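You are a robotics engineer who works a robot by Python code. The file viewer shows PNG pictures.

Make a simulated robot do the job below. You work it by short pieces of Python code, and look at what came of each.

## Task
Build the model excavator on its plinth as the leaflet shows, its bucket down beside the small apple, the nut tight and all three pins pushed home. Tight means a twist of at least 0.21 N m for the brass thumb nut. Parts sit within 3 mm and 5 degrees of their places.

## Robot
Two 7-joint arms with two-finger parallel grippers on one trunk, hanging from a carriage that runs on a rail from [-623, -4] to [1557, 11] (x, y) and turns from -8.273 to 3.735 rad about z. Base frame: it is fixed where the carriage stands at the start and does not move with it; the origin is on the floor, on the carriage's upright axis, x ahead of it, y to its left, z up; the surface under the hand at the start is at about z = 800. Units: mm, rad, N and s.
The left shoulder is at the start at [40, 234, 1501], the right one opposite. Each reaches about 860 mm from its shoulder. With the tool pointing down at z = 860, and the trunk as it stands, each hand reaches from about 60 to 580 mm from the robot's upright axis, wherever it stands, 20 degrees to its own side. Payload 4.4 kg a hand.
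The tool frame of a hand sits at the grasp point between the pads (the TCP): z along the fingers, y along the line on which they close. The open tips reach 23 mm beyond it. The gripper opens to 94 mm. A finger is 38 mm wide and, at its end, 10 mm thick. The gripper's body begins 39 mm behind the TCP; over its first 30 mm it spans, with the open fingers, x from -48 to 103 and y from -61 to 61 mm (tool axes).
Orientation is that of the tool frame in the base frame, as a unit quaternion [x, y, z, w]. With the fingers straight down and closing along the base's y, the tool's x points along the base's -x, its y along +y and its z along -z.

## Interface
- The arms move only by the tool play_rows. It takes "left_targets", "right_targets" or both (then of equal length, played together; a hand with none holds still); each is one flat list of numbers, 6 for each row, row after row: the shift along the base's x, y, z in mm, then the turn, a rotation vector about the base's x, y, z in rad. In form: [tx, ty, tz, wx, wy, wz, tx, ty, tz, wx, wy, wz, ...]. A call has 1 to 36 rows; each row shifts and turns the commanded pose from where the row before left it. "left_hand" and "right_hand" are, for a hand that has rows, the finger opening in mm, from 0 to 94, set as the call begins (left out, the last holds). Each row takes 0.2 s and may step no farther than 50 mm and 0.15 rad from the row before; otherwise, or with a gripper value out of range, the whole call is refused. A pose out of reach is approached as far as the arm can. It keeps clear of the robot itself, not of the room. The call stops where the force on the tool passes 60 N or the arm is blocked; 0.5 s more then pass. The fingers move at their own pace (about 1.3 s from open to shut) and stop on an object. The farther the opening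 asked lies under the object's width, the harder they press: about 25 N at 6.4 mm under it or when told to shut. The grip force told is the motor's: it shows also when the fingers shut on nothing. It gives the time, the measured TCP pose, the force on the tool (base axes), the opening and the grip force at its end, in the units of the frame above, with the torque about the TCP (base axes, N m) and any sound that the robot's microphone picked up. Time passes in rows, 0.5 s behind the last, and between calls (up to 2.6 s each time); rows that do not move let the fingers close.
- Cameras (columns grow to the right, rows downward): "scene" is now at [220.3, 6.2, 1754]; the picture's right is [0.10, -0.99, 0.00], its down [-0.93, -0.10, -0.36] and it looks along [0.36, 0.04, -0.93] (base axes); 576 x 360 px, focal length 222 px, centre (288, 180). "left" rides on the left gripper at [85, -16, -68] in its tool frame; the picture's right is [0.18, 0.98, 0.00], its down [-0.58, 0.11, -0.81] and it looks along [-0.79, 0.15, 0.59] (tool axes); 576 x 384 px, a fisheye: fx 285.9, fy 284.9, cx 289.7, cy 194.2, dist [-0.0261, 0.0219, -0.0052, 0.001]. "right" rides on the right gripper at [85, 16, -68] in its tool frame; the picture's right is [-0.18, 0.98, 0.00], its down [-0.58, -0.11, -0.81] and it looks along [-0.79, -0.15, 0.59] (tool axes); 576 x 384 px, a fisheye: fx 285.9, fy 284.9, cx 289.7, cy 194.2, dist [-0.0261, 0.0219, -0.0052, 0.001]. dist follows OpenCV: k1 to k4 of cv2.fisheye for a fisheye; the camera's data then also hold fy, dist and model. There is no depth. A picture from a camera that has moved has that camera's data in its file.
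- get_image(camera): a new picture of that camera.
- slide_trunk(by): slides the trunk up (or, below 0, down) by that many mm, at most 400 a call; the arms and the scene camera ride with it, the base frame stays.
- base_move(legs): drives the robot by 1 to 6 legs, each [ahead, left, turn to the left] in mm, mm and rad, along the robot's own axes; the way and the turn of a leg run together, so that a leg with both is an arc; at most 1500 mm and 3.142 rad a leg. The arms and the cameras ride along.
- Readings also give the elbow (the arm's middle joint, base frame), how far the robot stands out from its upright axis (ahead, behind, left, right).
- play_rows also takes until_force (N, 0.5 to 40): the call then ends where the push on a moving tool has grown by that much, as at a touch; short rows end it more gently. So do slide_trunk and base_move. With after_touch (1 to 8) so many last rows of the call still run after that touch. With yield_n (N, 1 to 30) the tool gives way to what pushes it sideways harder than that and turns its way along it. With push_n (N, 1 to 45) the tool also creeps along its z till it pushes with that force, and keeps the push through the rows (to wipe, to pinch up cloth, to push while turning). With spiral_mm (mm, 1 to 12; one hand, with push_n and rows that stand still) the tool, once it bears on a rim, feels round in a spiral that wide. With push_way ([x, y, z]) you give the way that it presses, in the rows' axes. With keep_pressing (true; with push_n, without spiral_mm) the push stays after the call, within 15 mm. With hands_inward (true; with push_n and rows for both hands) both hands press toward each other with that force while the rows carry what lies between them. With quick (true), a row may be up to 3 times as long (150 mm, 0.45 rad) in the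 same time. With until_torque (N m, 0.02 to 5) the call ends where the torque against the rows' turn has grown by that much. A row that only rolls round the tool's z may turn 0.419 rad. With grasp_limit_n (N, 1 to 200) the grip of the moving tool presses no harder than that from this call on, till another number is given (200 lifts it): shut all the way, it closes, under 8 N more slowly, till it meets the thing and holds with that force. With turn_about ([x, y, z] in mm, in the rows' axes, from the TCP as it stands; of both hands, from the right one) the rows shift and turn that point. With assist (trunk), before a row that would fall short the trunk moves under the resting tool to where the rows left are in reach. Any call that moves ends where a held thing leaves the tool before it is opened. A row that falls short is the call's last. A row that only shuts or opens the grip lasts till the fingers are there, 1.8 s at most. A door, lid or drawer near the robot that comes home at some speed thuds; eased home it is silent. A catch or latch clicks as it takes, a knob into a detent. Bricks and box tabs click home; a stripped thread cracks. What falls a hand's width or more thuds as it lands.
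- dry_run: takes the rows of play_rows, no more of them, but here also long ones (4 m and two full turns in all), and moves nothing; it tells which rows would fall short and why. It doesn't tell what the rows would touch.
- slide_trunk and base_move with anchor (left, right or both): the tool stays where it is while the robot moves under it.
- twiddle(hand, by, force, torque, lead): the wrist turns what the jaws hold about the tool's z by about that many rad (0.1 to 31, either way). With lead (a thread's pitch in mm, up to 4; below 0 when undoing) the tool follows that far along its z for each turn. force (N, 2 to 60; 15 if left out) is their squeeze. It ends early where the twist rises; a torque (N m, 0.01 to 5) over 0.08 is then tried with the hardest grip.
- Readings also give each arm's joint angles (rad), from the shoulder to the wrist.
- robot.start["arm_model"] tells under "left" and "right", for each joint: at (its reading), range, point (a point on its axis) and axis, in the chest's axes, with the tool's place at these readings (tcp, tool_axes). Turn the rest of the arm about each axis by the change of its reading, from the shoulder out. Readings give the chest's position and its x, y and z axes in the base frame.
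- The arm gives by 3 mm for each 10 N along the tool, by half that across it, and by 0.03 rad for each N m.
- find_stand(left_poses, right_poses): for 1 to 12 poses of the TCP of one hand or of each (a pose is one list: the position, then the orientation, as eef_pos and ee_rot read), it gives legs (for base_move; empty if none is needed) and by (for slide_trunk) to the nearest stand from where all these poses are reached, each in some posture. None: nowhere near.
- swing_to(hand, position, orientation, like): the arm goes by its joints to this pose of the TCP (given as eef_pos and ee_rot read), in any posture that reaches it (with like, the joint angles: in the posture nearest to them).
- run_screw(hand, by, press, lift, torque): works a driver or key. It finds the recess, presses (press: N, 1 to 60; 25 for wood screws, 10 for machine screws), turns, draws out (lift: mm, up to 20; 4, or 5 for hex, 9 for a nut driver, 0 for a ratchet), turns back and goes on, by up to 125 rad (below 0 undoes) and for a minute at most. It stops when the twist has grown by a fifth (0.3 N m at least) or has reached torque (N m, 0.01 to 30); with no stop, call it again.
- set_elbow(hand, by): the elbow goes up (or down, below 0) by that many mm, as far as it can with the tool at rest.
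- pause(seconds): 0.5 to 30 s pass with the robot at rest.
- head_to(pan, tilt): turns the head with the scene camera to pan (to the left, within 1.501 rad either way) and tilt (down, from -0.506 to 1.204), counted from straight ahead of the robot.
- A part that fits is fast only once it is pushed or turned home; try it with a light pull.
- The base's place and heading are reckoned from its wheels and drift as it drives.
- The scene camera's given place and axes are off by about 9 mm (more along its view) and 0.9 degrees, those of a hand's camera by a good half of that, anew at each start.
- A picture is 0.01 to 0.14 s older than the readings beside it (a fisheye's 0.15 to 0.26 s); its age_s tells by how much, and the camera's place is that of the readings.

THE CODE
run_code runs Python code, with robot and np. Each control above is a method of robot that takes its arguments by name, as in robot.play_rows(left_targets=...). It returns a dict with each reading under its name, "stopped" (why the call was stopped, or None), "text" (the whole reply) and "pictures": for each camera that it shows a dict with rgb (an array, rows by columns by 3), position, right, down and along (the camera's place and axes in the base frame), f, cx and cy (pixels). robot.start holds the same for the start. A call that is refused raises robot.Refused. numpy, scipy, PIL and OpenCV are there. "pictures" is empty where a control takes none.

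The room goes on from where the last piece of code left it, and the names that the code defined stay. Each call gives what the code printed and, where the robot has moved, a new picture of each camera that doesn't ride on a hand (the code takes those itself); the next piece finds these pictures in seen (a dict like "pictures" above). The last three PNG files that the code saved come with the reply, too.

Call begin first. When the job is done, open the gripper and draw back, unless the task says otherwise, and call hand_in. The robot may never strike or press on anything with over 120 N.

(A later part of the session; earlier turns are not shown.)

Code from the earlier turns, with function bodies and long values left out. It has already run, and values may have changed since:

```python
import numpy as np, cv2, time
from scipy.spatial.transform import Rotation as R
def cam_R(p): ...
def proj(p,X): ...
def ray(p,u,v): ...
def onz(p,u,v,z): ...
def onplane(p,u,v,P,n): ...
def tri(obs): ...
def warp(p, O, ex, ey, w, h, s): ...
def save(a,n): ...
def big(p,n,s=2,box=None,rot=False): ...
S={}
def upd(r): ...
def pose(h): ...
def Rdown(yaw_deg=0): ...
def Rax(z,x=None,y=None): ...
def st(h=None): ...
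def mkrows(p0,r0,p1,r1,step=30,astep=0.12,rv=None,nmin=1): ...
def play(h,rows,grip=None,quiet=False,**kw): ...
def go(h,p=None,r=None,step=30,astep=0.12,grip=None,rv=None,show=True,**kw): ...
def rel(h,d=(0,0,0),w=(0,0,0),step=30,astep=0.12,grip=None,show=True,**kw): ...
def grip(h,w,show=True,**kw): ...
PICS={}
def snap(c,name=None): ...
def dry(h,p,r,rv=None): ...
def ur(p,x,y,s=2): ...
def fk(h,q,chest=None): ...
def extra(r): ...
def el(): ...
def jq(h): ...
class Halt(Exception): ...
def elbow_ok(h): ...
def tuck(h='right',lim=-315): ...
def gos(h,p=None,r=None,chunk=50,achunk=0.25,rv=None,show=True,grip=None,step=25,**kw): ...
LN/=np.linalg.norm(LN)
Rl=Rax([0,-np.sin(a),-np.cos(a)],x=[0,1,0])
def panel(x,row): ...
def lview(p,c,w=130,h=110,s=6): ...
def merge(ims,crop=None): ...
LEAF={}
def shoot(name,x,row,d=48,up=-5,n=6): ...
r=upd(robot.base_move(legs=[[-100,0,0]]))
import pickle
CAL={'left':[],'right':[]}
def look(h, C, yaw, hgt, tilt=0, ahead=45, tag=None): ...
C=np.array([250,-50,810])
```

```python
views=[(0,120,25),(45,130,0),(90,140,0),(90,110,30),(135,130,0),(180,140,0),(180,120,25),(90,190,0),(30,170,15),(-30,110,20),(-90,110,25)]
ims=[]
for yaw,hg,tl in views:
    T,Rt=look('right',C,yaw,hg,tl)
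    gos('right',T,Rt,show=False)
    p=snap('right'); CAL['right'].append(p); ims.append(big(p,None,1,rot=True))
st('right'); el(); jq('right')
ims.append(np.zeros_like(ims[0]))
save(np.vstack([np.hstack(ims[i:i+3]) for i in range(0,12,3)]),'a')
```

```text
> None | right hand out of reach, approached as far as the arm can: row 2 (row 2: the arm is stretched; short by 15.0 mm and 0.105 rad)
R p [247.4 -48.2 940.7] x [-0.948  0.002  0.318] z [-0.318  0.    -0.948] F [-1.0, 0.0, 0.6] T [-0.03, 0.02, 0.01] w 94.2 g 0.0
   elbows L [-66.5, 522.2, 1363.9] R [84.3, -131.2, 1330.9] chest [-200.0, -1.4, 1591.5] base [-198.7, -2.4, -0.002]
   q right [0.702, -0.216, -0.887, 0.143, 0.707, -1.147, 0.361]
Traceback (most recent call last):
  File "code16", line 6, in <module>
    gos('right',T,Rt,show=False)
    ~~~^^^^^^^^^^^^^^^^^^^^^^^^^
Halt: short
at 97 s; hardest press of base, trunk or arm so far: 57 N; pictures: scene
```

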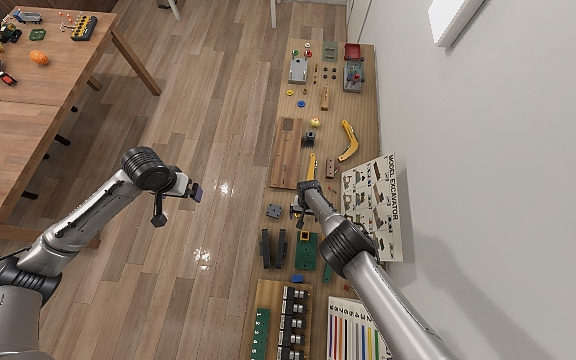

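```python
r=upd(robot.base_move(legs=[[120,0,0]],anchor='right')); print(extra(r)); st('right'); el(); jq('right')
tuck()
CAL['right0']=CAL['right']; CAL['right']=[]
ims=[]
for yaw,hg,tl in views+[(-45,130,0)]:
    T,Rt=look('right',C,yaw,hg,tl)
    gos('right',T,Rt,show=False)
    p=snap('right'); CAL['right'].append(p); ims.append(big(p,None,1,rot=True))
st('right'); el(); jq('right')
save(np.vstack([np.hstack(ims[i:i+3]) for i in range(0,12,3)]),'a')
```

```text
cut short: leg 1
R p [247.7 -49.5 938.4] x [-0.948  0.002  0.318] z [-0.318 -0.002 -0.948] F [0.5, 1.3, 0.0] T [0.0, -0.03, 0.0] w 94.2 g 0.1
   elbows L [-61.2, 518.6, 1366.9] R [93.6, -114.9, 1340.5] chest [-195.5, -1.9, 1591.9] base [-195.7, 0.7, -0.003]
   q right [0.733, -0.262, -0.873, 0.019, 0.719, -1.093, 0.316]
  > None | right hand out of reach, approached as far as the arm can: row 1 (row 1: the arm is stretched; short by 12.0 mm and 0.105 rad)
R p [247.8 -49.7 939.2] x [-0.944  0.     0.331] z [-0.331  0.    -0.944] F [-0.6, -0.4, 0.1] T [-0.02, -0.02, 0.02] w 94.2 g 0.1
   elbows L [-61.2, 518.6, 1366.9] R [85.2, -142.3, 1321.4] chest [-195.4, -1.8, 1592.0] base [-195.7, 0.7, -0.003]
   q right [0.674, -0.182, -0.929, 0.236, 0.733, -1.192, 0.4]
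Traceback (most recent call last):
  File "code17", line 8, in <module>
    gos('right',T,Rt,show=False)
    ~~~^^^^^^^^^^^^^^^^^^^^^^^^^
Halt: short
at 99 s; hardest press of base, trunk or arm so far: 57 N; pictures: scene
```

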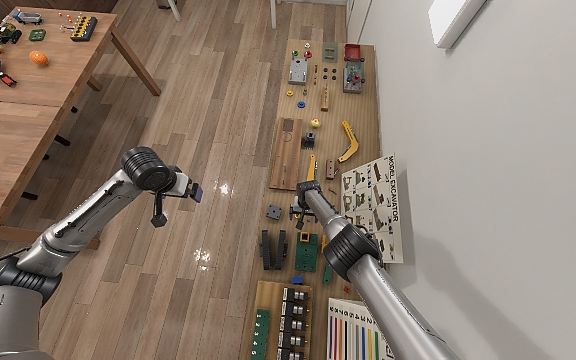

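```python
gos('right',[150,-80,990],Rdown(0))
r=upd(robot.base_move(legs=[[120,0,0]])); print(extra(r)); st('right'); el(); jq('right')
ims=[]
for yaw,hg,tl in views+[(-45,130,0)]:
    T,Rt=look('right',C,yaw,hg,tl)
    gos('right',T,Rt,show=False)
    p=snap('right'); CAL['right'].append(p); ims.append(big(p,None,1,rot=True))
st('right'); el(); jq('right')
save(np.vstack([np.hstack(ims[i:i+3]) for i in range(0,12,3)]),'a')
```

```text
R p [150.7 -80.4 989.9] x [-1.     0.002  0.008] z [-0.008  0.002 -1.   ] F [-0.2, 0.6, 0.1] T [0.0, 0.0, -0.01] w 94.2 g 0.1
   elbows L [-61.2, 518.6, 1366.9] R [-73.8, -300.6, 1232.4] chest [-195.7, -1.7, 1592.1] base [-195.7, 0.7, -0.003]

R p [272.6 -78.6 989.5] x [-1.     0.002  0.004] z [-0.004  0.    -1.   ] F [0.1, -1.2, 0.1] T [0.0, -0.03, -0.01] w 94.2 g 0.1
   elbows L [63.8, 520.6, 1366.3] R [45.1, -298.8, 1232.9] chest [-73.8, -0.5, 1591.2] base [-74.8, -1.6, -0.004]
   q right [0.162, 0.241, -0.853, 1.485, 0.288, -1.421, 0.801]
R p [218.6 -18.  938.2] x [-0.704  0.711 -0.005] z [ 0.01   0.002 -1.   ] F [0.8, -0.7, -0.3] T [0.02, 0.0, -0.01] w 94.2 g 0.0
   elbows L [64.0, 517.5, 1366.3] R [-44.3, -174.7, 1219.5] chest [-72.8, -0.0, 1591.6] base [-74.3, -1.6, -0.004]
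   q right [-0.101, -0.12, -0.49, 1.321, -0.164, -1.281, 1.318]
at 150 s; hardest press of base, trunk or arm so far: 57 N; pictures: scene, a.png
```

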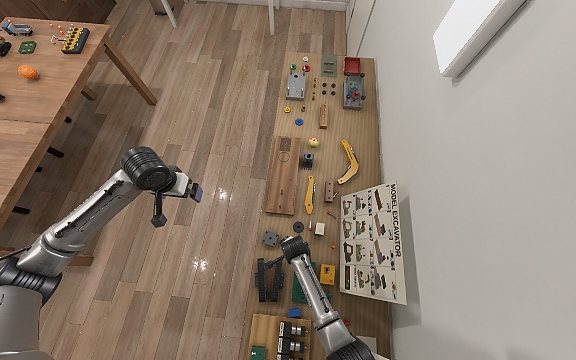

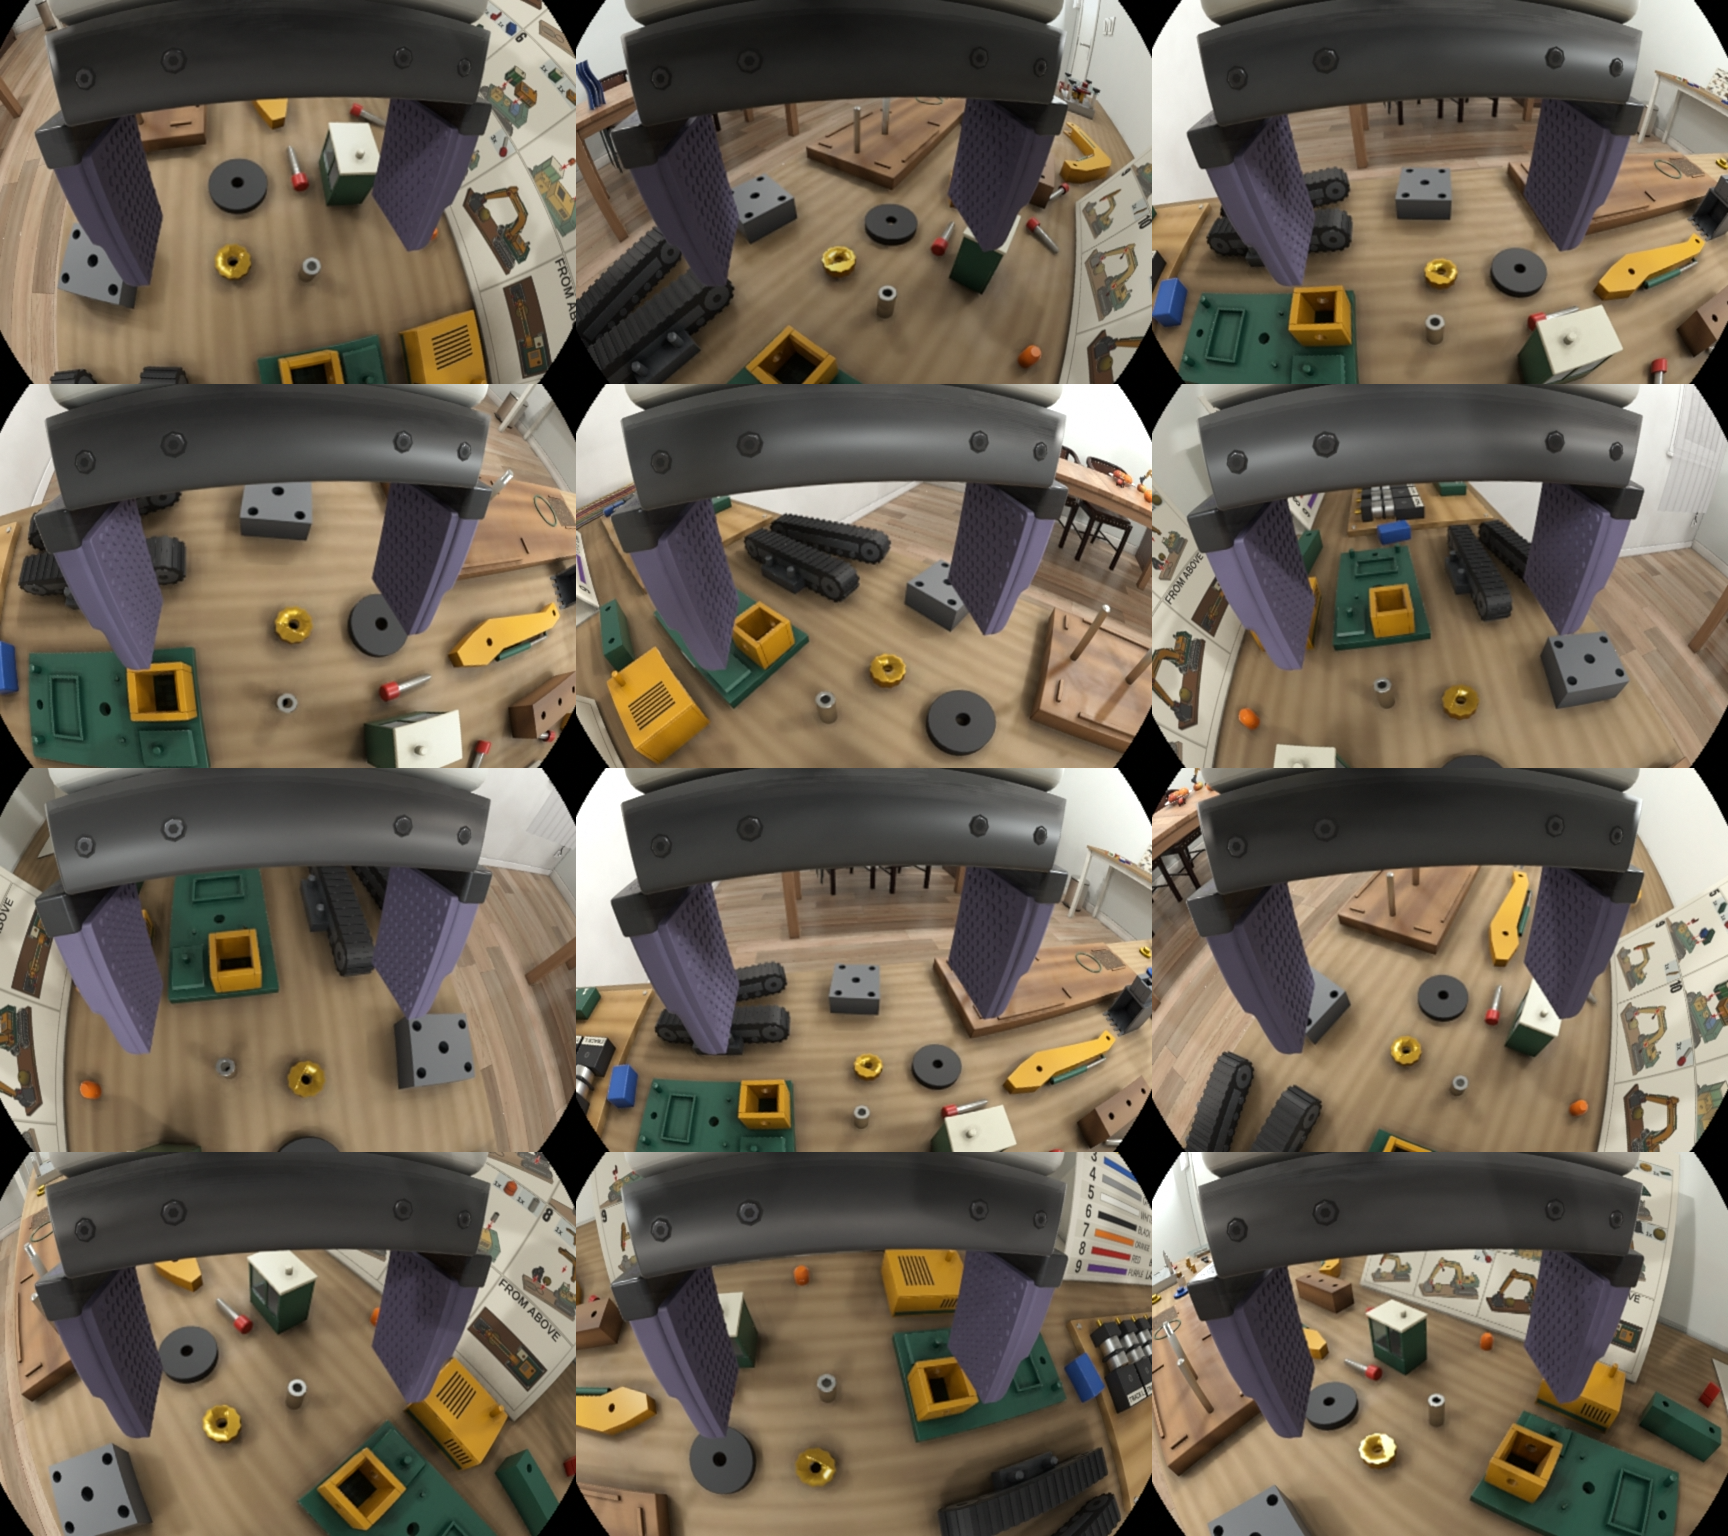

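```python
def chest(): return np.array(S['chest position'])
def park_right():
    c=chest(); p,_=pose('right')
    gos('right',[p[0],p[1],max(p[2],c[2]-520)],show=False)
    Rp=R.from_euler('y',-30,degrees=True)*Rdown(0)
    gos('right',[c[0]+400,-200,c[2]-430],Rp,show=False)
    gos('right',[c[0]+400,-290,c[2]-400],Rp)
park_right(); jq('right')
gos('left',[250,120,1020],Rdown(0)); jq('left')
ims=[]
viewsL=[(0,140,0),(0,120,25),(-45,130,0),(-90,140,0),(-90,110,30),(-135,130,0),(-170,140,0),(-170,120,25),(-90,190,0),(30,170,15),(45,110,20),(90,130,10)]
CL=np.array([250,-10,810])
for yaw,hg,tl in viewsL:
    T,Rt=look('left',CL,yaw,hg,tl)
    gos('left',T,Rt,show=False)
    p=snap('left'); CAL['left'].append(p); ims.append(big(p,None,1,rot=True))
st('left'); el(); jq('left')
save(np.vstack([np.hstack(ims[i:i+3]) for i in range(0,12,3)]),'a')
```

```text
R p [ 326.4 -289.8 1192.5] x [-0.864  0.001 -0.504] z [ 0.504  0.002 -0.864] F [0.0, 0.1, 1.0] T [0.01, -0.04, -0.04] w 94.2 g 0.1
   elbows L [62.3, 518.6, 1364.7] R [-61.9, -280.7, 1220.8] chest [-72.8, 0.2, 1592.1] base [-74.3, -1.6, -0.004]
   q right [-0.161, 0.119, 0.093, 2.173, 0.154, -1.492, -0.01]
L p [ 249.7  119.6 1019. ] x [-1.     0.004  0.   ] z [ 0.     0.002 -1.   ] F [0.5, 1.2, -0.2] T [0.0, 0.01, -0.02] w 93.9 g 0.0
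   elbows L [37.2, 357.5, 1243.0] R [-61.9, -280.7, 1220.8] chest [-72.8, 0.1, 1592.1] base [-74.3, -1.6, -0.004]
   q left [0.141, 0.405, -0.906, 1.696, 0.36, -1.466, 0.878]
L p [250.1 -31.3 944.8] x [ 0.004 -0.984  0.179] z [ 0.002 -0.179 -0.984] F [0.4, 0.7, 0.1] T [0.0, -0.02, 0.0] w 93.9 g 0.0
   elbows L [7.9, 182.4, 1222.1] R [-60.5, -278.3, 1217.1] chest [-73.1, -0.1, 1591.6] base [-73.3, -1.2, -0.004]
   q left [0.033, -0.093, -0.616, 1.22, 0.093, -1.194, 2.162]
at 207 s; hardest press of base, trunk or arm so far: 57 N; pictures: scene, a.png
```

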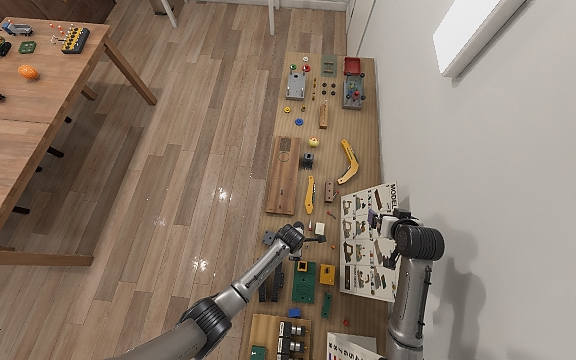

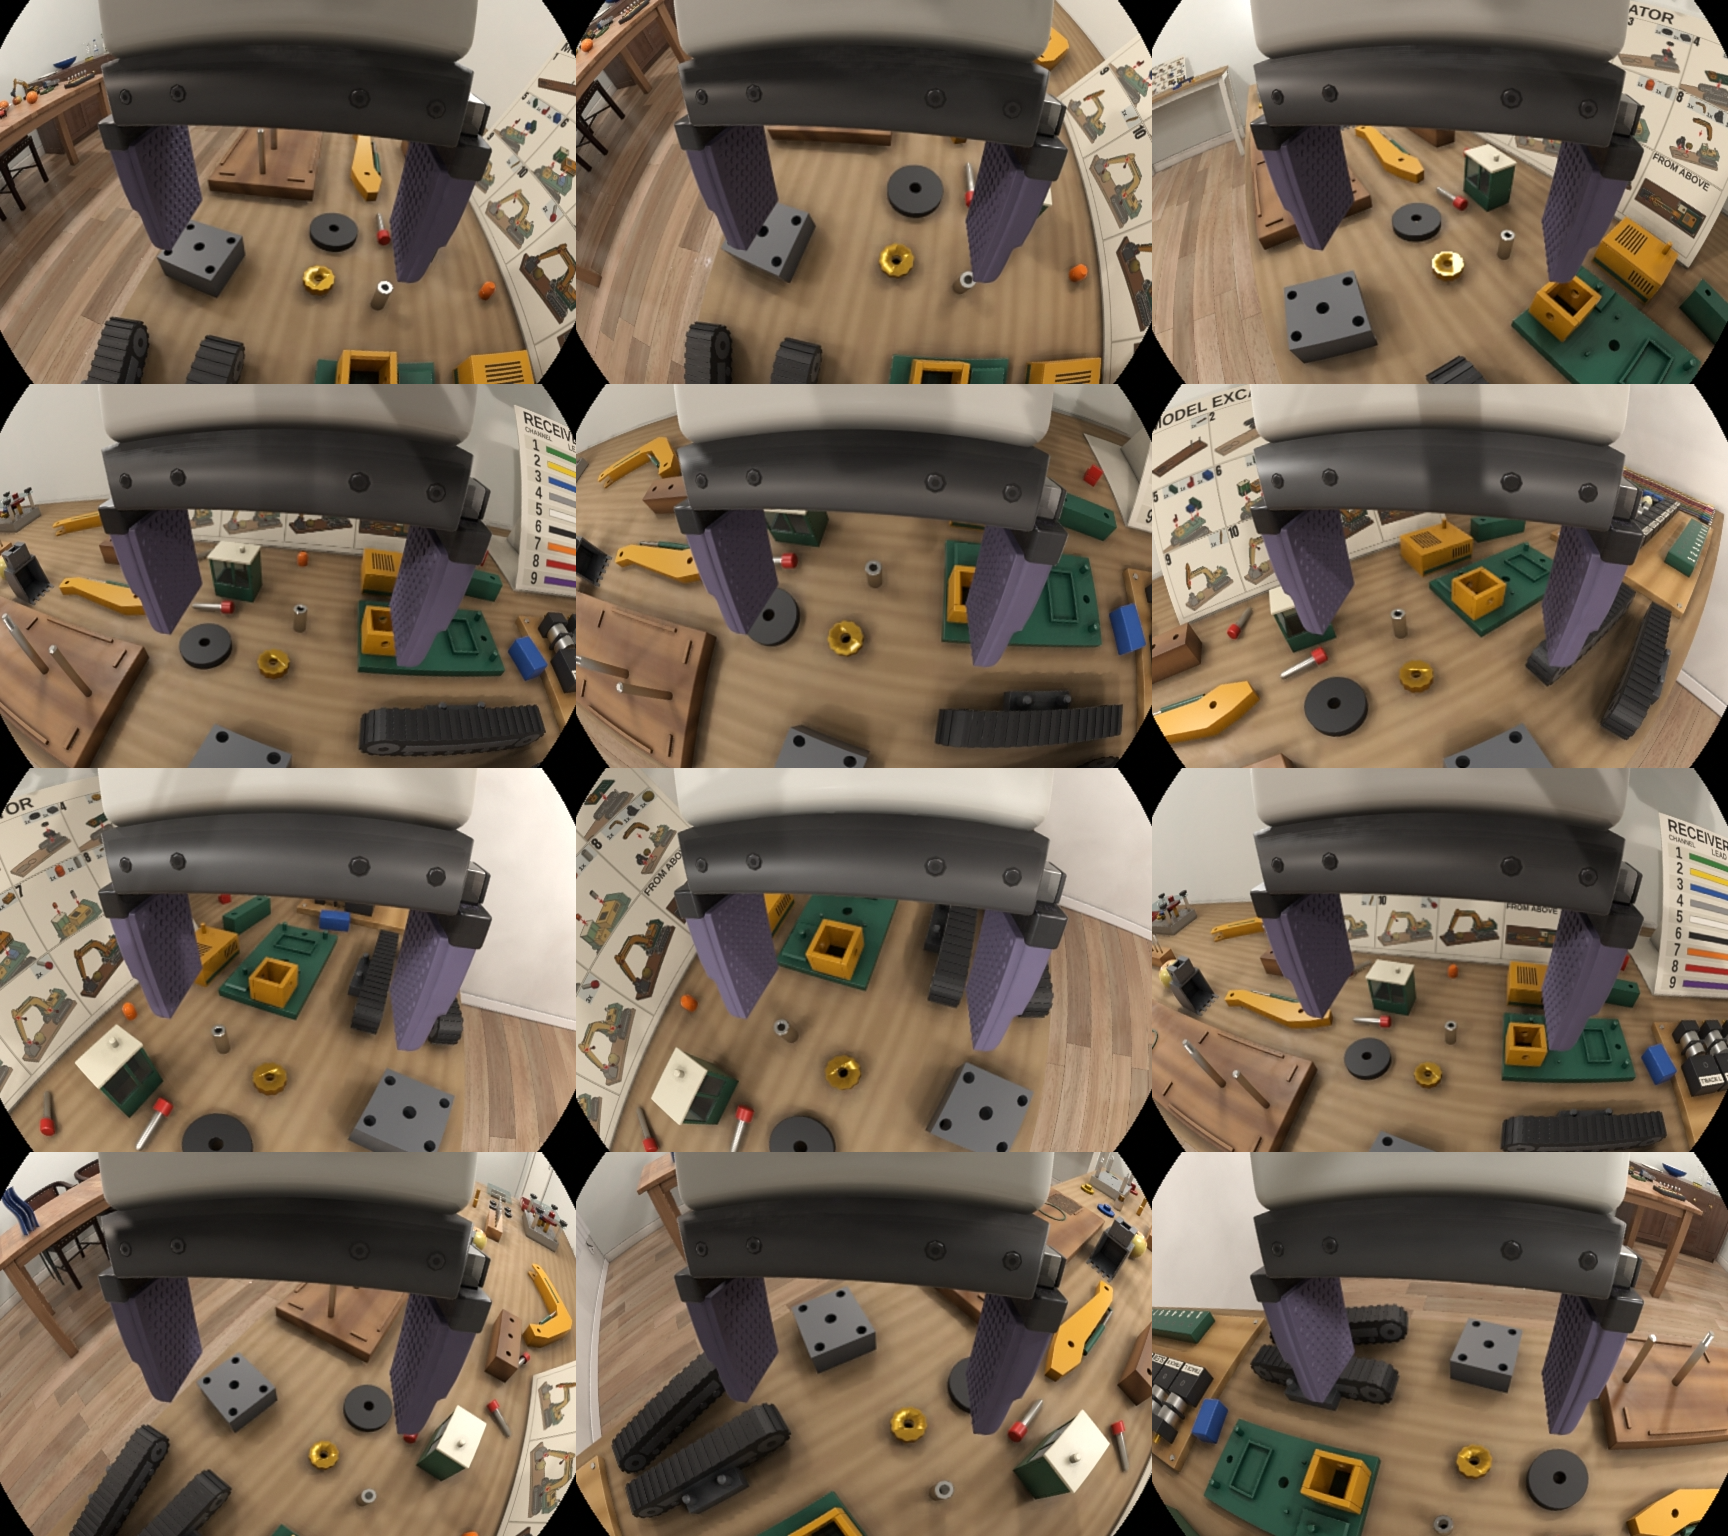

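```python
pickle.dump((CAL,LEAF,PICS),open('/workdir/cal.pkl','wb'))
NOM={}
for h in ['left','right']:
    ts=[];rs=[]
    for p in CAL[h]:
        ts.append(p['tr'].inv().apply(p['position']-p['tp'])); rs.append((p['tr'].inv()*R.from_matrix(cam_R(p))))
    rm=R.concatenate(rs).mean()
    print(h,np.mean(ts,0),np.std(ts,0),np.std([(r*rm.inv()).as_rotvec() for r in rs],0)*1000)
    NOM[h]=(np.mean(ts,0),rm)
def blobs(p):
    g=cv2.cvtColor(p['rgb'],cv2.COLOR_RGB2GRAY)
    g4=cv2.resize(g.astype(np.float32),None,fx=4,fy=4,interpolation=cv2.INTER_CUBIC)
    bg=cv2.morphologyEx(cv2.GaussianBlur(g.astype(np.float32),(0,0),0.8),cv2.MORPH_CLOSE,cv2.getStructuringElement(cv2.MORPH_ELLIPSE,(19,19)))
    bg4=cv2.resize(bg,None,fx=4,fy=4,interpolation=cv2.INTER_LINEAR)
    m=((g4<0.68*bg4)&(bg4-g4>9)).astype(np.uint8)
    n,lab,stats,cen=cv2.connectedComponentsWithStats(m)
    out=[]
    for i in range(1,n):
        A=stats[i,4]
        if A<16*6 or A>16*260: continue
        x,y,w,h=stats[i,:4]; ys,xs=np.nonzero(lab[y:y+h,x:x+w]==i)
        ev=np.linalg.eigvalsh(np.cov(xs,ys))
        if ev[0]/ev[1]<0.15 or A/(4*np.pi*np.sqrt(ev[0]*ev[1]))<0.93: continue
        out.append([(cen[i,0]+0.5)/4-0.5,(cen[i,1]+0.5)/4-0.5,A/16])
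    return np.array(out)
for h in ['left','right']:
    for p in CAL[h]: p['blobs']=blobs(p)
def u1(p,x,y): return (p,575-x,383-y)
Rr=CAL['right']
P0={}
P0['ring']=tri([u1(Rr[0],237,182),u1(Rr[2],367,268),u1(Rr[9],186,198),u1(Rr[11],176,248)])
P0['exh']=tri([u1(Rr[0],312,266),u1(Rr[2],283,322),u1(Rr[9],296,236),u1(Rr[11],284,250),u1(Rr[5],231,302)])
P0['bc']=tri([u1(Rr[0],92,260),u1(Rr[2],272,182),u1(Rr[5],437,274),u1(Rr[9],86,341)])
P0['dc']=tri([u1(Rr[2],111,338),u1(Rr[11],436,335),u1(Rr[6],219,150)])
P0['dr']=tri([u1(Rr[2],46,333),u1(Rr[11],513,362)])
for k,v in P0.items(): print(k,v)
```

```text
left [ 85.954 -16.015 -69.169] [0.855 0.742 0.822] [1.559 1.26  0.936]
right [ 85.789  15.971 -69.155] [0.934 0.776 0.699] [1.296 0.802 1.323]
ring (array([350.067, -30.418, 809.112]), array([1.524, 7.   , 3.384, 4.502]))
exh (array([258.848, -80.731, 823.954]), array([1.959, 5.663, 3.97 , 3.803, 5.135]))
bc (array([276.739,  95.763, 831.815]), array([3.614, 4.904, 4.821, 6.329]))
dc (array([111.577, -80.643, 808.071]), array([5.73 , 6.524, 4.447]))
dr (array([ 33.869, -78.555, 808.224]), array([4.705, 4.705]))
at 207 s; hardest press of base, trunk or arm so far: 57 N; pictures: none, as the robot has not moved
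```

```python
from scipy.optimize import least_squares
CORR={h:np.zeros(6) for h in ['left','right']}
def toolpose_of(p):
    # fuse the two noisy readings of the tool's pose
    h=p['cam']; t,r=NOM[h]
    r2=R.from_matrix(cam_R(p))*r.inv()
    rr=R.concatenate([r2,p['tr']]).mean()
    p2=p['position']-rr.apply(t)
    return (p2+p['tp'])/2, rr
def withpose(p,tp,tr,c=None):
    h=p['cam']; t,r=NOM[h]; c=CORR[h] if c is None else c
    q={k:p[k] for k in ('rgb','f','fy','cx','cy','dist','model','cam')}
    M=(tr*R.from_rotvec(c[3:])*r).as_matrix()
    q['position']=tp+tr.apply(t+c[:3]); q['right'],q['down'],q['along']=M.T
    q['tp']=tp; q['tr']=tr
    return q
def fix(p,c=None,d=None):
    tp,tr=toolpose_of(p)
    if d is not None: tp=tp+d[:3]; tr=R.from_rotvec(d[3:])*tr
    return withpose(p,tp,tr,c)
allp=CAL['right']+CAL['left']
for p in allp: p['T0']=toolpose_of(p)
PTS={k:v[0] for k,v in P0.items()}
D=np.zeros((len(allp),6))
def cur(i):
    p=allp[i]; tp,tr=p['T0']; return withpose(p,tp+D[i,:3],R.from_rotvec(D[i,3:])*tr)
def assoc(rad):
    obs=[]
    for i,p in enumerate(allp):
        q=cur(i)
        for k,X in PTS.items():
            if (X-q['position'])@q['along']<0: continue
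            uv=proj(q,X); d=np.linalg.norm(p['blobs'][:,:2]-uv,axis=1); j=d.argmin()
            if d[j]<rad: obs.append((i,k,p['blobs'][j,:2]))
    return obs
def BA(obs,free=True,sp=0.5,sr=0.001):
    global D
    keys=list(PTS); n=len(allp)
    byi={}
    for i,k,uv in obs: byi.setdefault(i,[]).append((keys.index(k),uv))
    X0=np.array([PTS[k] for k in keys])
    x0=np.r_[CORR['left'],CORR['right'],X0.ravel(),D.ravel() if free else []]
    def f(x):
        c={'left':x[:6],'right':x[6:12]}; X=x[12:12+3*len(keys)].reshape(-1,3)
        Dd=x[12+3*len(keys):].reshape(-1,6) if free else np.zeros((n,6))
        res=[]
        for i,L in byi.items():
            p=allp[i]; tp,tr=p['T0']; q=withpose(p,tp+Dd[i,:3],R.from_rotvec(Dd[i,3:])*tr,c[p['cam']])
            res.append(((proj(q,X[[a for a,_ in L]])-np.array([b for _,b in L]))/(0.35 if free else 1.5)).ravel())
        res.append((Dd/np.array([sp]*3+[sr]*3)).ravel()); res.append(x[:12]/np.array([8]*3+[0.02]*3+[8]*3+[0.02]*3)); res.append((X-X0).ravel()/100)
        return np.concatenate(res)
    s=least_squares(f,x0,loss='soft_l1',f_scale=1.5,x_scale='jac',max_nfev=30)
    x=s.x; CORR['left']=x[:6]; CORR['right']=x[6:12]
    for j,k in enumerate(keys): PTS[k]=x[12+3*j:15+3*j]
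    if free: D=x[12+3*len(keys):].reshape(-1,6)
    e=np.array([np.linalg.norm(proj(cur(i),PTS[k])-uv) for i,k,uv in obs])
    try: sd=np.sqrt(np.diag(np.linalg.inv(s.jac.T@s.jac)))[:12]
    except: sd=None
    print(len(obs),'median px',np.median(e).round(2),'90%',np.percentile(e,90).round(2),'L',CORR['left'][:3],CORR['left'][3:]*1000,'R',CORR['right'][:3],CORR['right'][3:]*1000)
    return sd
BA(assoc(14),False); BA(assoc(7),False); BA(assoc(4),False)
# more holes
q=cur(9); Xb=PTS['bc']
for j,(x,y) in enumerate([(55,322),(110,309),(62,369),(122,357)]): PTS['b%d'%j]=onz(*u1(q,x,y),Xb[2])
PTS['stick']=tri([u1(cur(2),478,271),u1(cur(3),491,250),u1(cur(10),41,253)])[0]
PTS['cw1']=tri([u1(cur(11),510,254),u1(fix(CAL['right0'][1]),511,253)])[0]
BA(assoc(4),False); sd=BA(assoc(3.5)); sd=BA(assoc(1.5)); print(sd[:3],sd[3:6]*1000,sd[6:9],sd[9:]*1000)
for k,v in PTS.items(): print(k,v)
print(np.c_[D[:,:3],D[:,3:]*1000].round(1))
```

```text
83 median px 1.21 90% 4.0 L [ 2.776 -1.128 -2.06 ] [-8.327 -8.529 -2.162] R [-6.809 -6.095  7.569] [ 12.197   0.986 -18.471]
82 median px 1.23 90% 3.75 L [ 1.942 -0.786 -1.484] [-8.715 -7.237 -0.339] R [-7.714 -6.097  8.434] [ 12.099   2.26  -18.001]
75 median px 1.13 90% 2.67 L [ 1.295 -1.015 -0.146] [-9.693 -8.287 -1.014] R [-8.049 -5.467  9.796] [ 15.479  -0.219 -17.325]
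121 median px 1.13 90% 2.58 L [ 1.548 -1.428 -0.334] [-12.607  -8.495   1.274] R [-8.149 -5.61   9.435] [ 12.758   1.178 -14.956]
134 median px 0.25 90% 0.68 L [ 1.13  -1.082  0.514] [-12.325  -7.554   4.339] R [-8.307 -4.881 11.091] [12.327 -2.002 -8.739]
130 median px 0.23 90% 0.54 L [ 0.474 -1.113  0.465] [-11.951  -5.545   3.781] R [-8.491 -4.762 11.245] [12.464 -1.866 -8.198]
[0.881 0.46  1.35 ] [1.183 1.455 3.166] [0.822 0.367 1.268] [1.338 1.321 2.944]
ring [343.033 -34.669 811.781]
exh [258.074 -80.467 829.156]
bc [275.856  86.332 829.868]
dc [121.569 -78.319 811.101]
dr [ 51.455 -78.742 811.2  ]
b0 [298.978 106.32  829.968]
b1 [290.081  59.414 829.752]
b2 [268.659 117.801 829.183]
b3 [252.875  66.658 829.616]
stick [452.033 -75.38  816.912]
cw1 [ 253.446  230.709 1134.455]
[[  0.5  -0.2   0.9   0.3  -0.3  -1.2]
 [  0.4  -0.   -0.1   0.    0.1  -0.3]
 [  0.7   0.    0.   -0.2  -0.5   0.5]
 [ -0.2  -0.    0.4   0.3  -0.3   0.5]
 [ -0.8   0.5  -0.3  -0.2   0.3  -0.2]
 [ -0.5  -1.4   0.4  -0.4   0.3   0. ]
 [ -0.5   0.3  -0.6  -0.3   0.4  -1.8]
 [ -0.3  -1.1  -0.4  -0.6   0.2  -0.1]
 [ -1.7  -0.1  -0.2  -0.4   0.2   1.2]
 [ -0.6   0.3   0.9  -0.1  -0.1   0.9]
 [  0.2   0.4  -0.7   0.2  -0.    1.9]
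 [ -0.2  -0.4   0.2  -0.    0.3  -2.1]
 [  0.2   1.8   0.8   0.5  -0.6   0. ]
 [  1.4  -0.3   0.9  -0.2  -0.6   0.1]
 [  0.9   0.3  -0.8   0.1   0.9   3.4]
 [  0.3  -0.5   0.5  -0.8  -0.4   0.7]
 [ -0.4  -0.6  -0.5  -0.3   1.1   0.1]
 [ -1.    0.9  -1.8   1.2  -0.3   9.6]
 [  1.2   1.3  -0.2   0.5  -0.3   0.3]
 [  0.5  -0.7   0.6  -0.3  -0.1  -1.1]
 [  0.1   0.4  -0.1   0.3  -0.4  -6.3]
 [ -0.    0.   -0.    0.   -0.    0. ]
 [ -0.9  -0.3  -0.1  -0.2   0.2   0.1]
 [  0.5   0.3  -0.1   0.5   0.1 -15.4]]
at 207 s; hardest press of base, trunk or arm so far: 57 N; pictures: none, as the robot has not moved
```

```python
del PTS['cw1']; PTS['b2']=2*PTS['bc']-PTS['b1']; D[:]=0
BA(assoc(4),False); BA(assoc(3.5)); obs=assoc(1.5); sd=BA(obs); print(sd[:3],sd[3:6]*1000,sd[6:9],sd[9:]*1000)
for k,v in PTS.items(): print(k,v)
cnt=[sum(1 for o in obs if o[0]==i) for i in range(24)]
print(np.c_[D[:,:3],D[:,3:]*1000,cnt].round(1))
ims=[]
for i in [3,6,14,17,20,23]:
    im=big(allp[i],None,1).copy(); q=cur(i)
    for k,X in PTS.items():
        uv=proj(q,X); cv2.circle(im,tuple((uv*16).astype(int)),16*9,(0,255,0),1,cv2.LINE_AA,4)
    for b in allp[i]['blobs']: cv2.circle(im,tuple((b[:2]*16).astype(int)),16,(255,0,0),-1,cv2.LINE_AA,4)
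    ims.append(im[::-1,::-1][100:])
save(np.vstack([np.hstack(ims[i:i+2]) for i in range(0,6,2)]),'a')
```

```text
146 median px 1.19 90% 2.5 L [ 0.928 -1.749  0.66 ] [-13.728  -8.071   0.874] R [-8.485 -5.618 10.708] [ 12.697  -0.631 -14.528]
142 median px 0.24 90% 0.74 L [ 0.85  -1.04   0.515] [-12.648  -6.138   5.384] R [-8.293 -4.958 11.331] [11.447 -2.515 -8.074]
137 median px 0.22 90% 0.53 L [ 0.678 -1.064  0.602] [-12.031  -5.833   4.331] R [-8.53  -4.809 11.424] [11.795 -2.095 -7.954]
[0.87  0.457 1.36 ] [1.178 1.425 3.13 ] [0.81  0.363 1.265] [1.321 1.278 2.915]
ring [343.262 -34.778 811.381]
exh [258.098 -80.604 828.77 ]
bc [276.014  86.484 829.461]
dc [121.427 -78.356 810.732]
dr [ 51.219 -78.744 810.837]
b0 [299.187 106.49  829.571]
b1 [290.252  59.483 829.351]
b2 [261.998 113.681 829.53 ]
b3 [252.948  66.791 829.211]
stick [452.355 -75.593 816.539]
[[  0.5  -0.3   1.    0.3  -0.3  -1.4   6. ]
 [  0.3  -0.2  -0.2  -0.1   0.1  -0.3   6. ]
 [  0.8  -0.3   0.   -0.4  -0.7   0.4  10. ]
 [ -0.1  -0.1   0.4   0.2  -0.4   0.6   8. ]
 [ -0.6   0.3  -0.3  -0.3   0.2  -0.2   6. ]
 [ -0.4  -1.5   0.3  -0.4   0.2   0.1   1. ]
 [ -0.4   0.2  -0.5  -0.3   0.3  -1.9   7. ]
 [ -1.4   0.3  -0.1   0.2   0.6   0.3   1. ]
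 [ -1.   -0.2  -0.5  -0.4   0.4   0.8   3. ]
 [ -0.7   0.2   1.   -0.1  -0.1   1.    9. ]
 [  0.2   0.4  -0.6   0.2   0.1   1.9   4. ]
 [ -0.3  -0.4   0.2  -0.    0.4  -2.    6. ]
 [  0.2   1.7   0.8   0.5  -0.6   0.1   8. ]
 [  1.5  -0.4   0.9  -0.2  -0.6   0.1   4. ]
 [  0.9   0.3  -0.9   0.1   0.9   3.4   9. ]
 [  0.3  -0.5   0.5  -0.8  -0.4   0.8   6. ]
 [ -0.4  -0.7  -0.5  -0.3   1.    0.1   6. ]
 [ -0.9   0.9  -1.8   1.3  -0.3   9.6   7. ]
 [  1.3   1.2  -0.4   0.4  -0.3   0.2   1. ]
 [  0.5  -0.7   0.7  -0.2  -0.1  -1.1   7. ]
 [  0.1   0.4  -0.    0.4  -0.5  -6.2   5. ]
 [ -0.   -0.    0.   -0.    0.   -0.    0. ]
 [ -0.8  -0.3  -0.1  -0.2   0.2   0.1   7. ]
 [  0.6   0.3  -0.1   0.5   0.1 -15.5  10. ]]
at 207 s; hardest press of base, trunk or arm so far: 57 N; pictures: a.png
```

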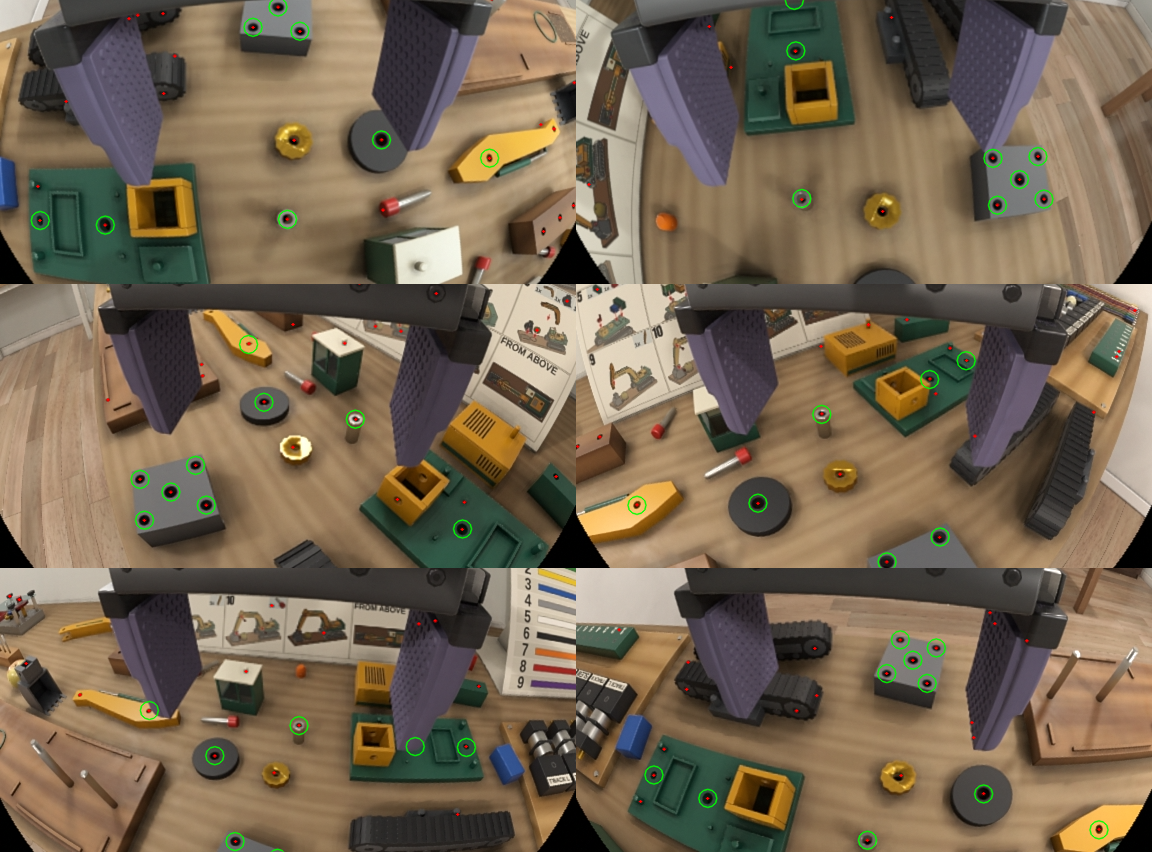

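```python
lib5=r'''
def snap(c,name=None,wait=0.7):
    if wait: upd(robot.pause(seconds=wait))
    r=upd(robot.get_image(camera=c)); p=r['pictures'][c]
    p=dict(p); p['cam']=c
    if c!='scene':
        p['tp'],p['tr']=pose(c); p['q']=np.array(S[c+'_joint angles']); p['w']=S[c+'_grip_width']
    p['base']=S.get('robot x, y, heading'); p['chest']=(np.array(S['chest position']),np.array(S['chest axes']).T)
    if name: PICS[name]=p
    return p
'''
open('/workdir/lib4.py','a').write(lib5); exec(lib5)
CAL2={'left':[],'right':[]}
vL=[(90,130,10),(75,100,30),(45,110,20),(30,170,15),(0,140,0),(0,110,30),(10,200,20),(-45,130,0),(-45,100,25),(-90,140,0),(-90,110,35),(-90,200,15),(-135,130,0),(-135,110,25),(-170,140,0),(-170,120,25)]
for yaw,hg,tl in vL:
    T,Rt=look('left',CL,yaw,hg,tl,ahead=35)
    gos('left',T,Rt,show=False)
    CAL2['left'].append(snap('left'))
def park_left():
    c=chest(); p,_=pose('left')
    gos('left',[p[0],p[1],max(p[2],c[2]-540)],show=False)
    gos('left',[c[0]+330,330,c[2]-500],show=False)
    gos('left',None,Rdown(0))
park_left()
gos('right',[280,-150,1050],Rdown(0))
vR=[(-90,140,0),(-90,110,30),(-45,130,0),(-30,110,20),(0,140,0),(0,110,30),(10,200,20),(45,130,0),(45,100,25),(90,140,0),(90,110,35),(90,200,15),(135,130,0),(135,110,25),(180,140,0),(180,120,25)]
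for yaw,hg,tl in vR:
    T,Rt=look('right',np.array([250,-30,810]),yaw,hg,tl,ahead=35)
    gos('right',T,Rt,show=False)
    CAL2['right'].append(snap('right'))
allp=CAL2['right']+CAL2['left']
for p in allp: p['T0']=toolpose_of(p); p['blobs']=blobs(p)
D=np.zeros((len(allp),6))
BA(assoc(5),False); BA(assoc(3.5)); obs=assoc(1.5); sd=BA(obs); print(sd[:3],sd[3:6]*1000,sd[6:9],sd[9:]*1000)
for k,v in PTS.items(): print(k,v)
cnt=[sum(1 for o in obs if o[0]==i) for i in range(len(allp))]
print(np.c_[D[:,:3],D[:,3:]*1000,cnt].round(1))
```

```text
> None | left hand out of reach, approached as far as the arm can: row 2 (row 2: the arm would meet the robot's body; short by 13.0 mm and 0.105 rad)
L p [249.1 -33.  926.6] x [-0.005  0.881  0.473] z [ 0.003  0.473 -0.881] F [-0.5, 0.2, 0.3] T [0.01, 0.01, 0.02] w 93.9 g 0.0
   elbows L [148.3, 115.6, 1286.9] R [-61.9, -282.8, 1220.4] chest [-74.0, -0.0, 1592.2] base [-73.3, -1.2, -0.004]
   q left [0.545, -0.236, -1.723, 0.625, 0.588, -1.393, -0.264]
Traceback (most recent call last):
  File "code23", line 18, in <module>
    gos('left',T,Rt,show=False)
    ~~~^^^^^^^^^^^^^^^^^^^^^^^^
Halt: short
at 242 s; hardest press of base, trunk or arm so far: 57 N; pictures: scene
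```

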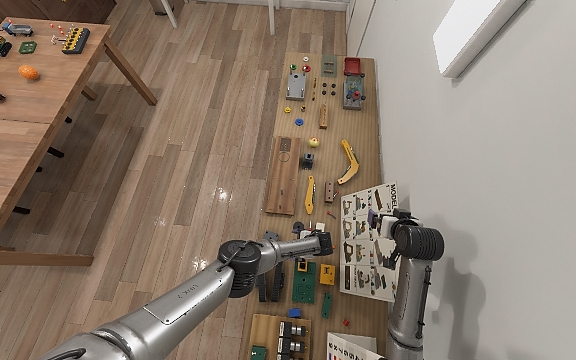

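```python
CAL2['left'].append(snap('left'))
gos('left',[250,20,960],Rdown(-90),show=False)
r=upd(robot.set_elbow(hand='left',by=25)); print(extra(r)); el()
for yaw,hg,tl in vL[11:]:
    T,Rt=look('left',CL,yaw,hg,tl,ahead=35)
    gos('left',T,Rt,show=False)
    CAL2['left'].append(snap('left'))
def park_left():
    c=chest(); p,_=pose('left')
    gos('left',[p[0],p[1],max(p[2],c[2]-560)],show=False)
    gos('left',[c[0]+330,330,c[2]-520],show=False)
    gos('left',None,Rdown(0))
park_left()
gos('right',[280,-150,1050],Rdown(0))
vR=[(-90,140,0),(-90,110,30),(-45,130,0),(-30,110,20),(0,140,0),(0,110,30),(10,200,20),(45,130,0),(45,100,25),(90,140,0),(90,110,25),(90,200,15),(135,130,0),(135,110,25),(180,140,0),(180,120,25)]
for yaw,hg,tl in vR:
    T,Rt=look('right',np.array([250,-30,810]),yaw,hg,tl,ahead=35)
    gos('right',T,Rt,show=False)
    CAL2['right'].append(snap('right'))
allp=CAL2['right']+CAL2['left']
for p in allp: p['T0']=toolpose_of(p); p['blobs']=blobs(p)
D=np.zeros((len(allp),6))
BA(assoc(5),False); BA(assoc(3.5)); obs=assoc(1.5); sd=BA(obs); print(sd[:3],sd[3:6]*1000,sd[6:9],sd[9:]*1000)
for k,v in PTS.items(): print(k,v)
cnt=[sum(1 for o in obs if o[0]==i) for i in range(len(allp))]
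print(np.c_[D[:,:3],D[:,3:]*1000,cnt].round(1))
```

```text
elbows L [200.5, 288.8, 1301.9] R [-62.8, -281.8, 1218.2] chest [-74.1, 0.1, 1591.8] base [-73.3, -1.2, -0.004]
L p [ 256.3  332.7 1070.6] x [-1.     0.004 -0.002] z [ 0.002 -0.002 -1.   ] F [0.1, -0.3, 0.2] T [0.0, 0.0, 0.01] w 93.9 g 0.1
   elbows L [89.9, 544.3, 1415.6] R [-59.1, -280.4, 1218.8] chest [-74.1, -0.6, 1591.7] base [-73.3, -1.2, -0.004]
R p [ 278.6 -148.7 1049.3] x [-1.    -0.004  0.002] z [-0.002 -0.    -1.   ] F [-0.3, -0.3, -0.2] T [0.0, 0.02, 0.02] w 94.2 g 0.0
   elbows L [87.1, 542.1, 1415.3] R [-48.7, -198.8, 1221.3] chest [-74.0, -0.7, 1591.7] base [-73.3, -1.2, -0.004]
218 median px 0.59 90% 1.34 L [ 0.792 -0.905  2.424] [-11.968  -9.805   3.33 ] R [-9.384 -4.701 12.62 ] [11.153  0.443 -9.134]
218 median px 0.12 90% 0.31 L [ 0.37  -0.227  3.171] [-10.802  -9.256   6.09 ] R [-9.801 -4.601 13.366] [10.273  0.921 -6.951]
212 median px 0.11 90% 0.27 L [ 0.31  -0.245  3.241] [-10.852  -9.183   6.071] R [-9.872 -4.594 13.43 ] [10.315  1.12  -6.993]
[0.521 0.29  0.847] [0.993 0.951 2.306] [0.48  0.291 0.821] [0.943 0.919 2.32 ]
ring [342.354 -34.35  810.198]
exh [257.728 -79.843 827.86 ]
bc [275.561  86.286 828.148]
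dc [122.195 -77.736 810.333]
dr [ 52.611 -78.165 810.379]
b0 [298.709 106.165 828.163]
b1 [289.567  59.197 828.221]
b2 [261.592 113.29  828.273]
b3 [252.468  66.386 828.259]
stick [450.709 -74.828 815.523]
[[-0.3 -0.2 -0.2 -0.   0.1 -0.2  5. ]
 [-0.4 -0.   0.5 -0.1  0.1 -0.2  4. ]
 [-0.7  0.  -0.1 -0.   0.4 -0.3  7. ]
 [ 0.1 -0.6 -0.7 -0.5 -0.   0.4  8. ]
 [ 0.2 -0.1 -0.  -0.2 -0.3  0.2  6. ]
 [-0.3  0.2  0.2  0.2  0.1 -0.4  5. ]
 [-0.2  0.3 -0.1  0.2  0.1 -0.1  7. ]
 [-0.2  0.1 -0.4 -0.2  0.2  0.3  7. ]
 [ 0.3 -0.   0.6  0.1 -0.1 -0.1  6. ]
 [-0.3  0.4 -0.3  0.1  0.2  0.3 10. ]
 [-0.4  0.1  0.3 -0.1  0.   0.4 10. ]
 [ 0.5 -0.1  0.2 -0.  -0.4 -0.1  7. ]
 [-0.6 -0.9 -0.4 -0.5  0.2  0.6  6. ]
 [-0.5 -0.1  0.4  0.   0.1 -0.   3. ]
 [ 0.1 -0.1 -0.4 -0.2 -0.2 -0.2  7. ]
 [-0.4  0.5  0.   0.2  0.1 -0.3  7. ]
 [-0.4 -0.  -0.5 -0.  -0.3  0.5  9. ]
 [ 0.4  0.   0.   0.1 -0.3  0.2  8. ]
 [ 0.   0.2  0.2  0.2  0.1  0.6  7. ]
 [-0.1 -0.1  0.1 -0.   0.1  0.1  7. ]
 [ 0.2 -0.4 -0.3  0.  -0.  -0.6  8. ]
 [-0.  -0.   0.  -0.1  0.2  0.2  5. ]
 [ 0.   0.2  0.3  0.3  0.1 -0.   8. ]
 [ 0.5 -0.7  0.  -0.1 -0.1 -0.5  9. ]
 [ 0.5 -0.3 -0.3 -0.1 -0.1 -1.1  8. ]
 [-0.1 -0.1 -0.5  0.2 -0.3 -0.4  5. ]
 [-0.2  0.8  0.2  0.2  0.3  0.2  5. ]
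 [ 1.1 -0.3  0.3 -0.3 -0.5  0.4  5. ]
 [ 0.6 -0.2 -0.  -0.2  0.1  0.8  6. ]
 [ 0.   0.1 -0.3  0.1  0.2  0.2  5. ]
 [ 0.2  0.4  0.4  0.   0.1  0.1  6. ]
 [ 0.6  0.5  0.5  0.2 -0.2 -0.5  6. ]]
at 342 s; hardest press of base, trunk or arm so far: 57 N; pictures: scene
```

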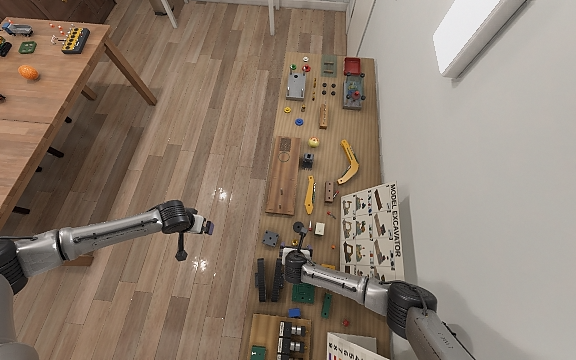

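```python
pickle.dump((CAL2,CORR,NOM,PTS),open('/workdir/cal2.pkl','wb'))
TC={}
for h in ['left','right']:
    p=dict(CAL2[h][0]); p['rgb']=np.mean([q['rgb'] for q in CAL2[h]],0).astype(np.uint8)
    TC[h]=withpose(p,np.zeros(3),R.identity())
    print(h,TC[h]['position'])
bl=[(279,548),(432,570),(795,581),(900,574)]; br=[(222,633),(345,651),(804,646),(981,611)]
tiles=[]
for h,L in [('left',bl),('right',br)]:
    row=[]
    for x,y in L:
        u,v=int(x/2),int(y/2); a=TC[h]['rgb'][v-18:v+18,u-18:u+18].astype(float)
        a=np.clip(a*3,0,255).astype(np.uint8); row.append(cv2.resize(a,None,fx=6,fy=6,interpolation=cv2.INTER_CUBIC))
    tiles.append(np.hstack(row))
save(np.vstack(tiles),'a')
for (a,b),(c,d) in zip(bl,br): print(tri([(TC['left'],a/2-.25,b/2-.25),(TC['right'],c/2-.25,d/2-.25)]))
save(np.vstack([big(TC[h],None,2,(40,80,536,300)) for h in ['left','right']]),'b')
```

```text
left [ 86.263 -16.26  -65.929]
right [ 75.917  11.378 -55.726]
(array([ 26.426, -38.87 , -48.155]), array([0.19, 0.19]))
(array([ 26.163, -21.33 , -48.105]), array([0.059, 0.059]))
(array([ 26.324,  21.674, -48.228]), array([0.009, 0.009]))
(array([ 26.58 ,  39.151, -48.307]), array([0.041, 0.041]))
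at 342 s; hardest press of base, trunk or arm so far: 57 N; pictures: a.png, b.png
```

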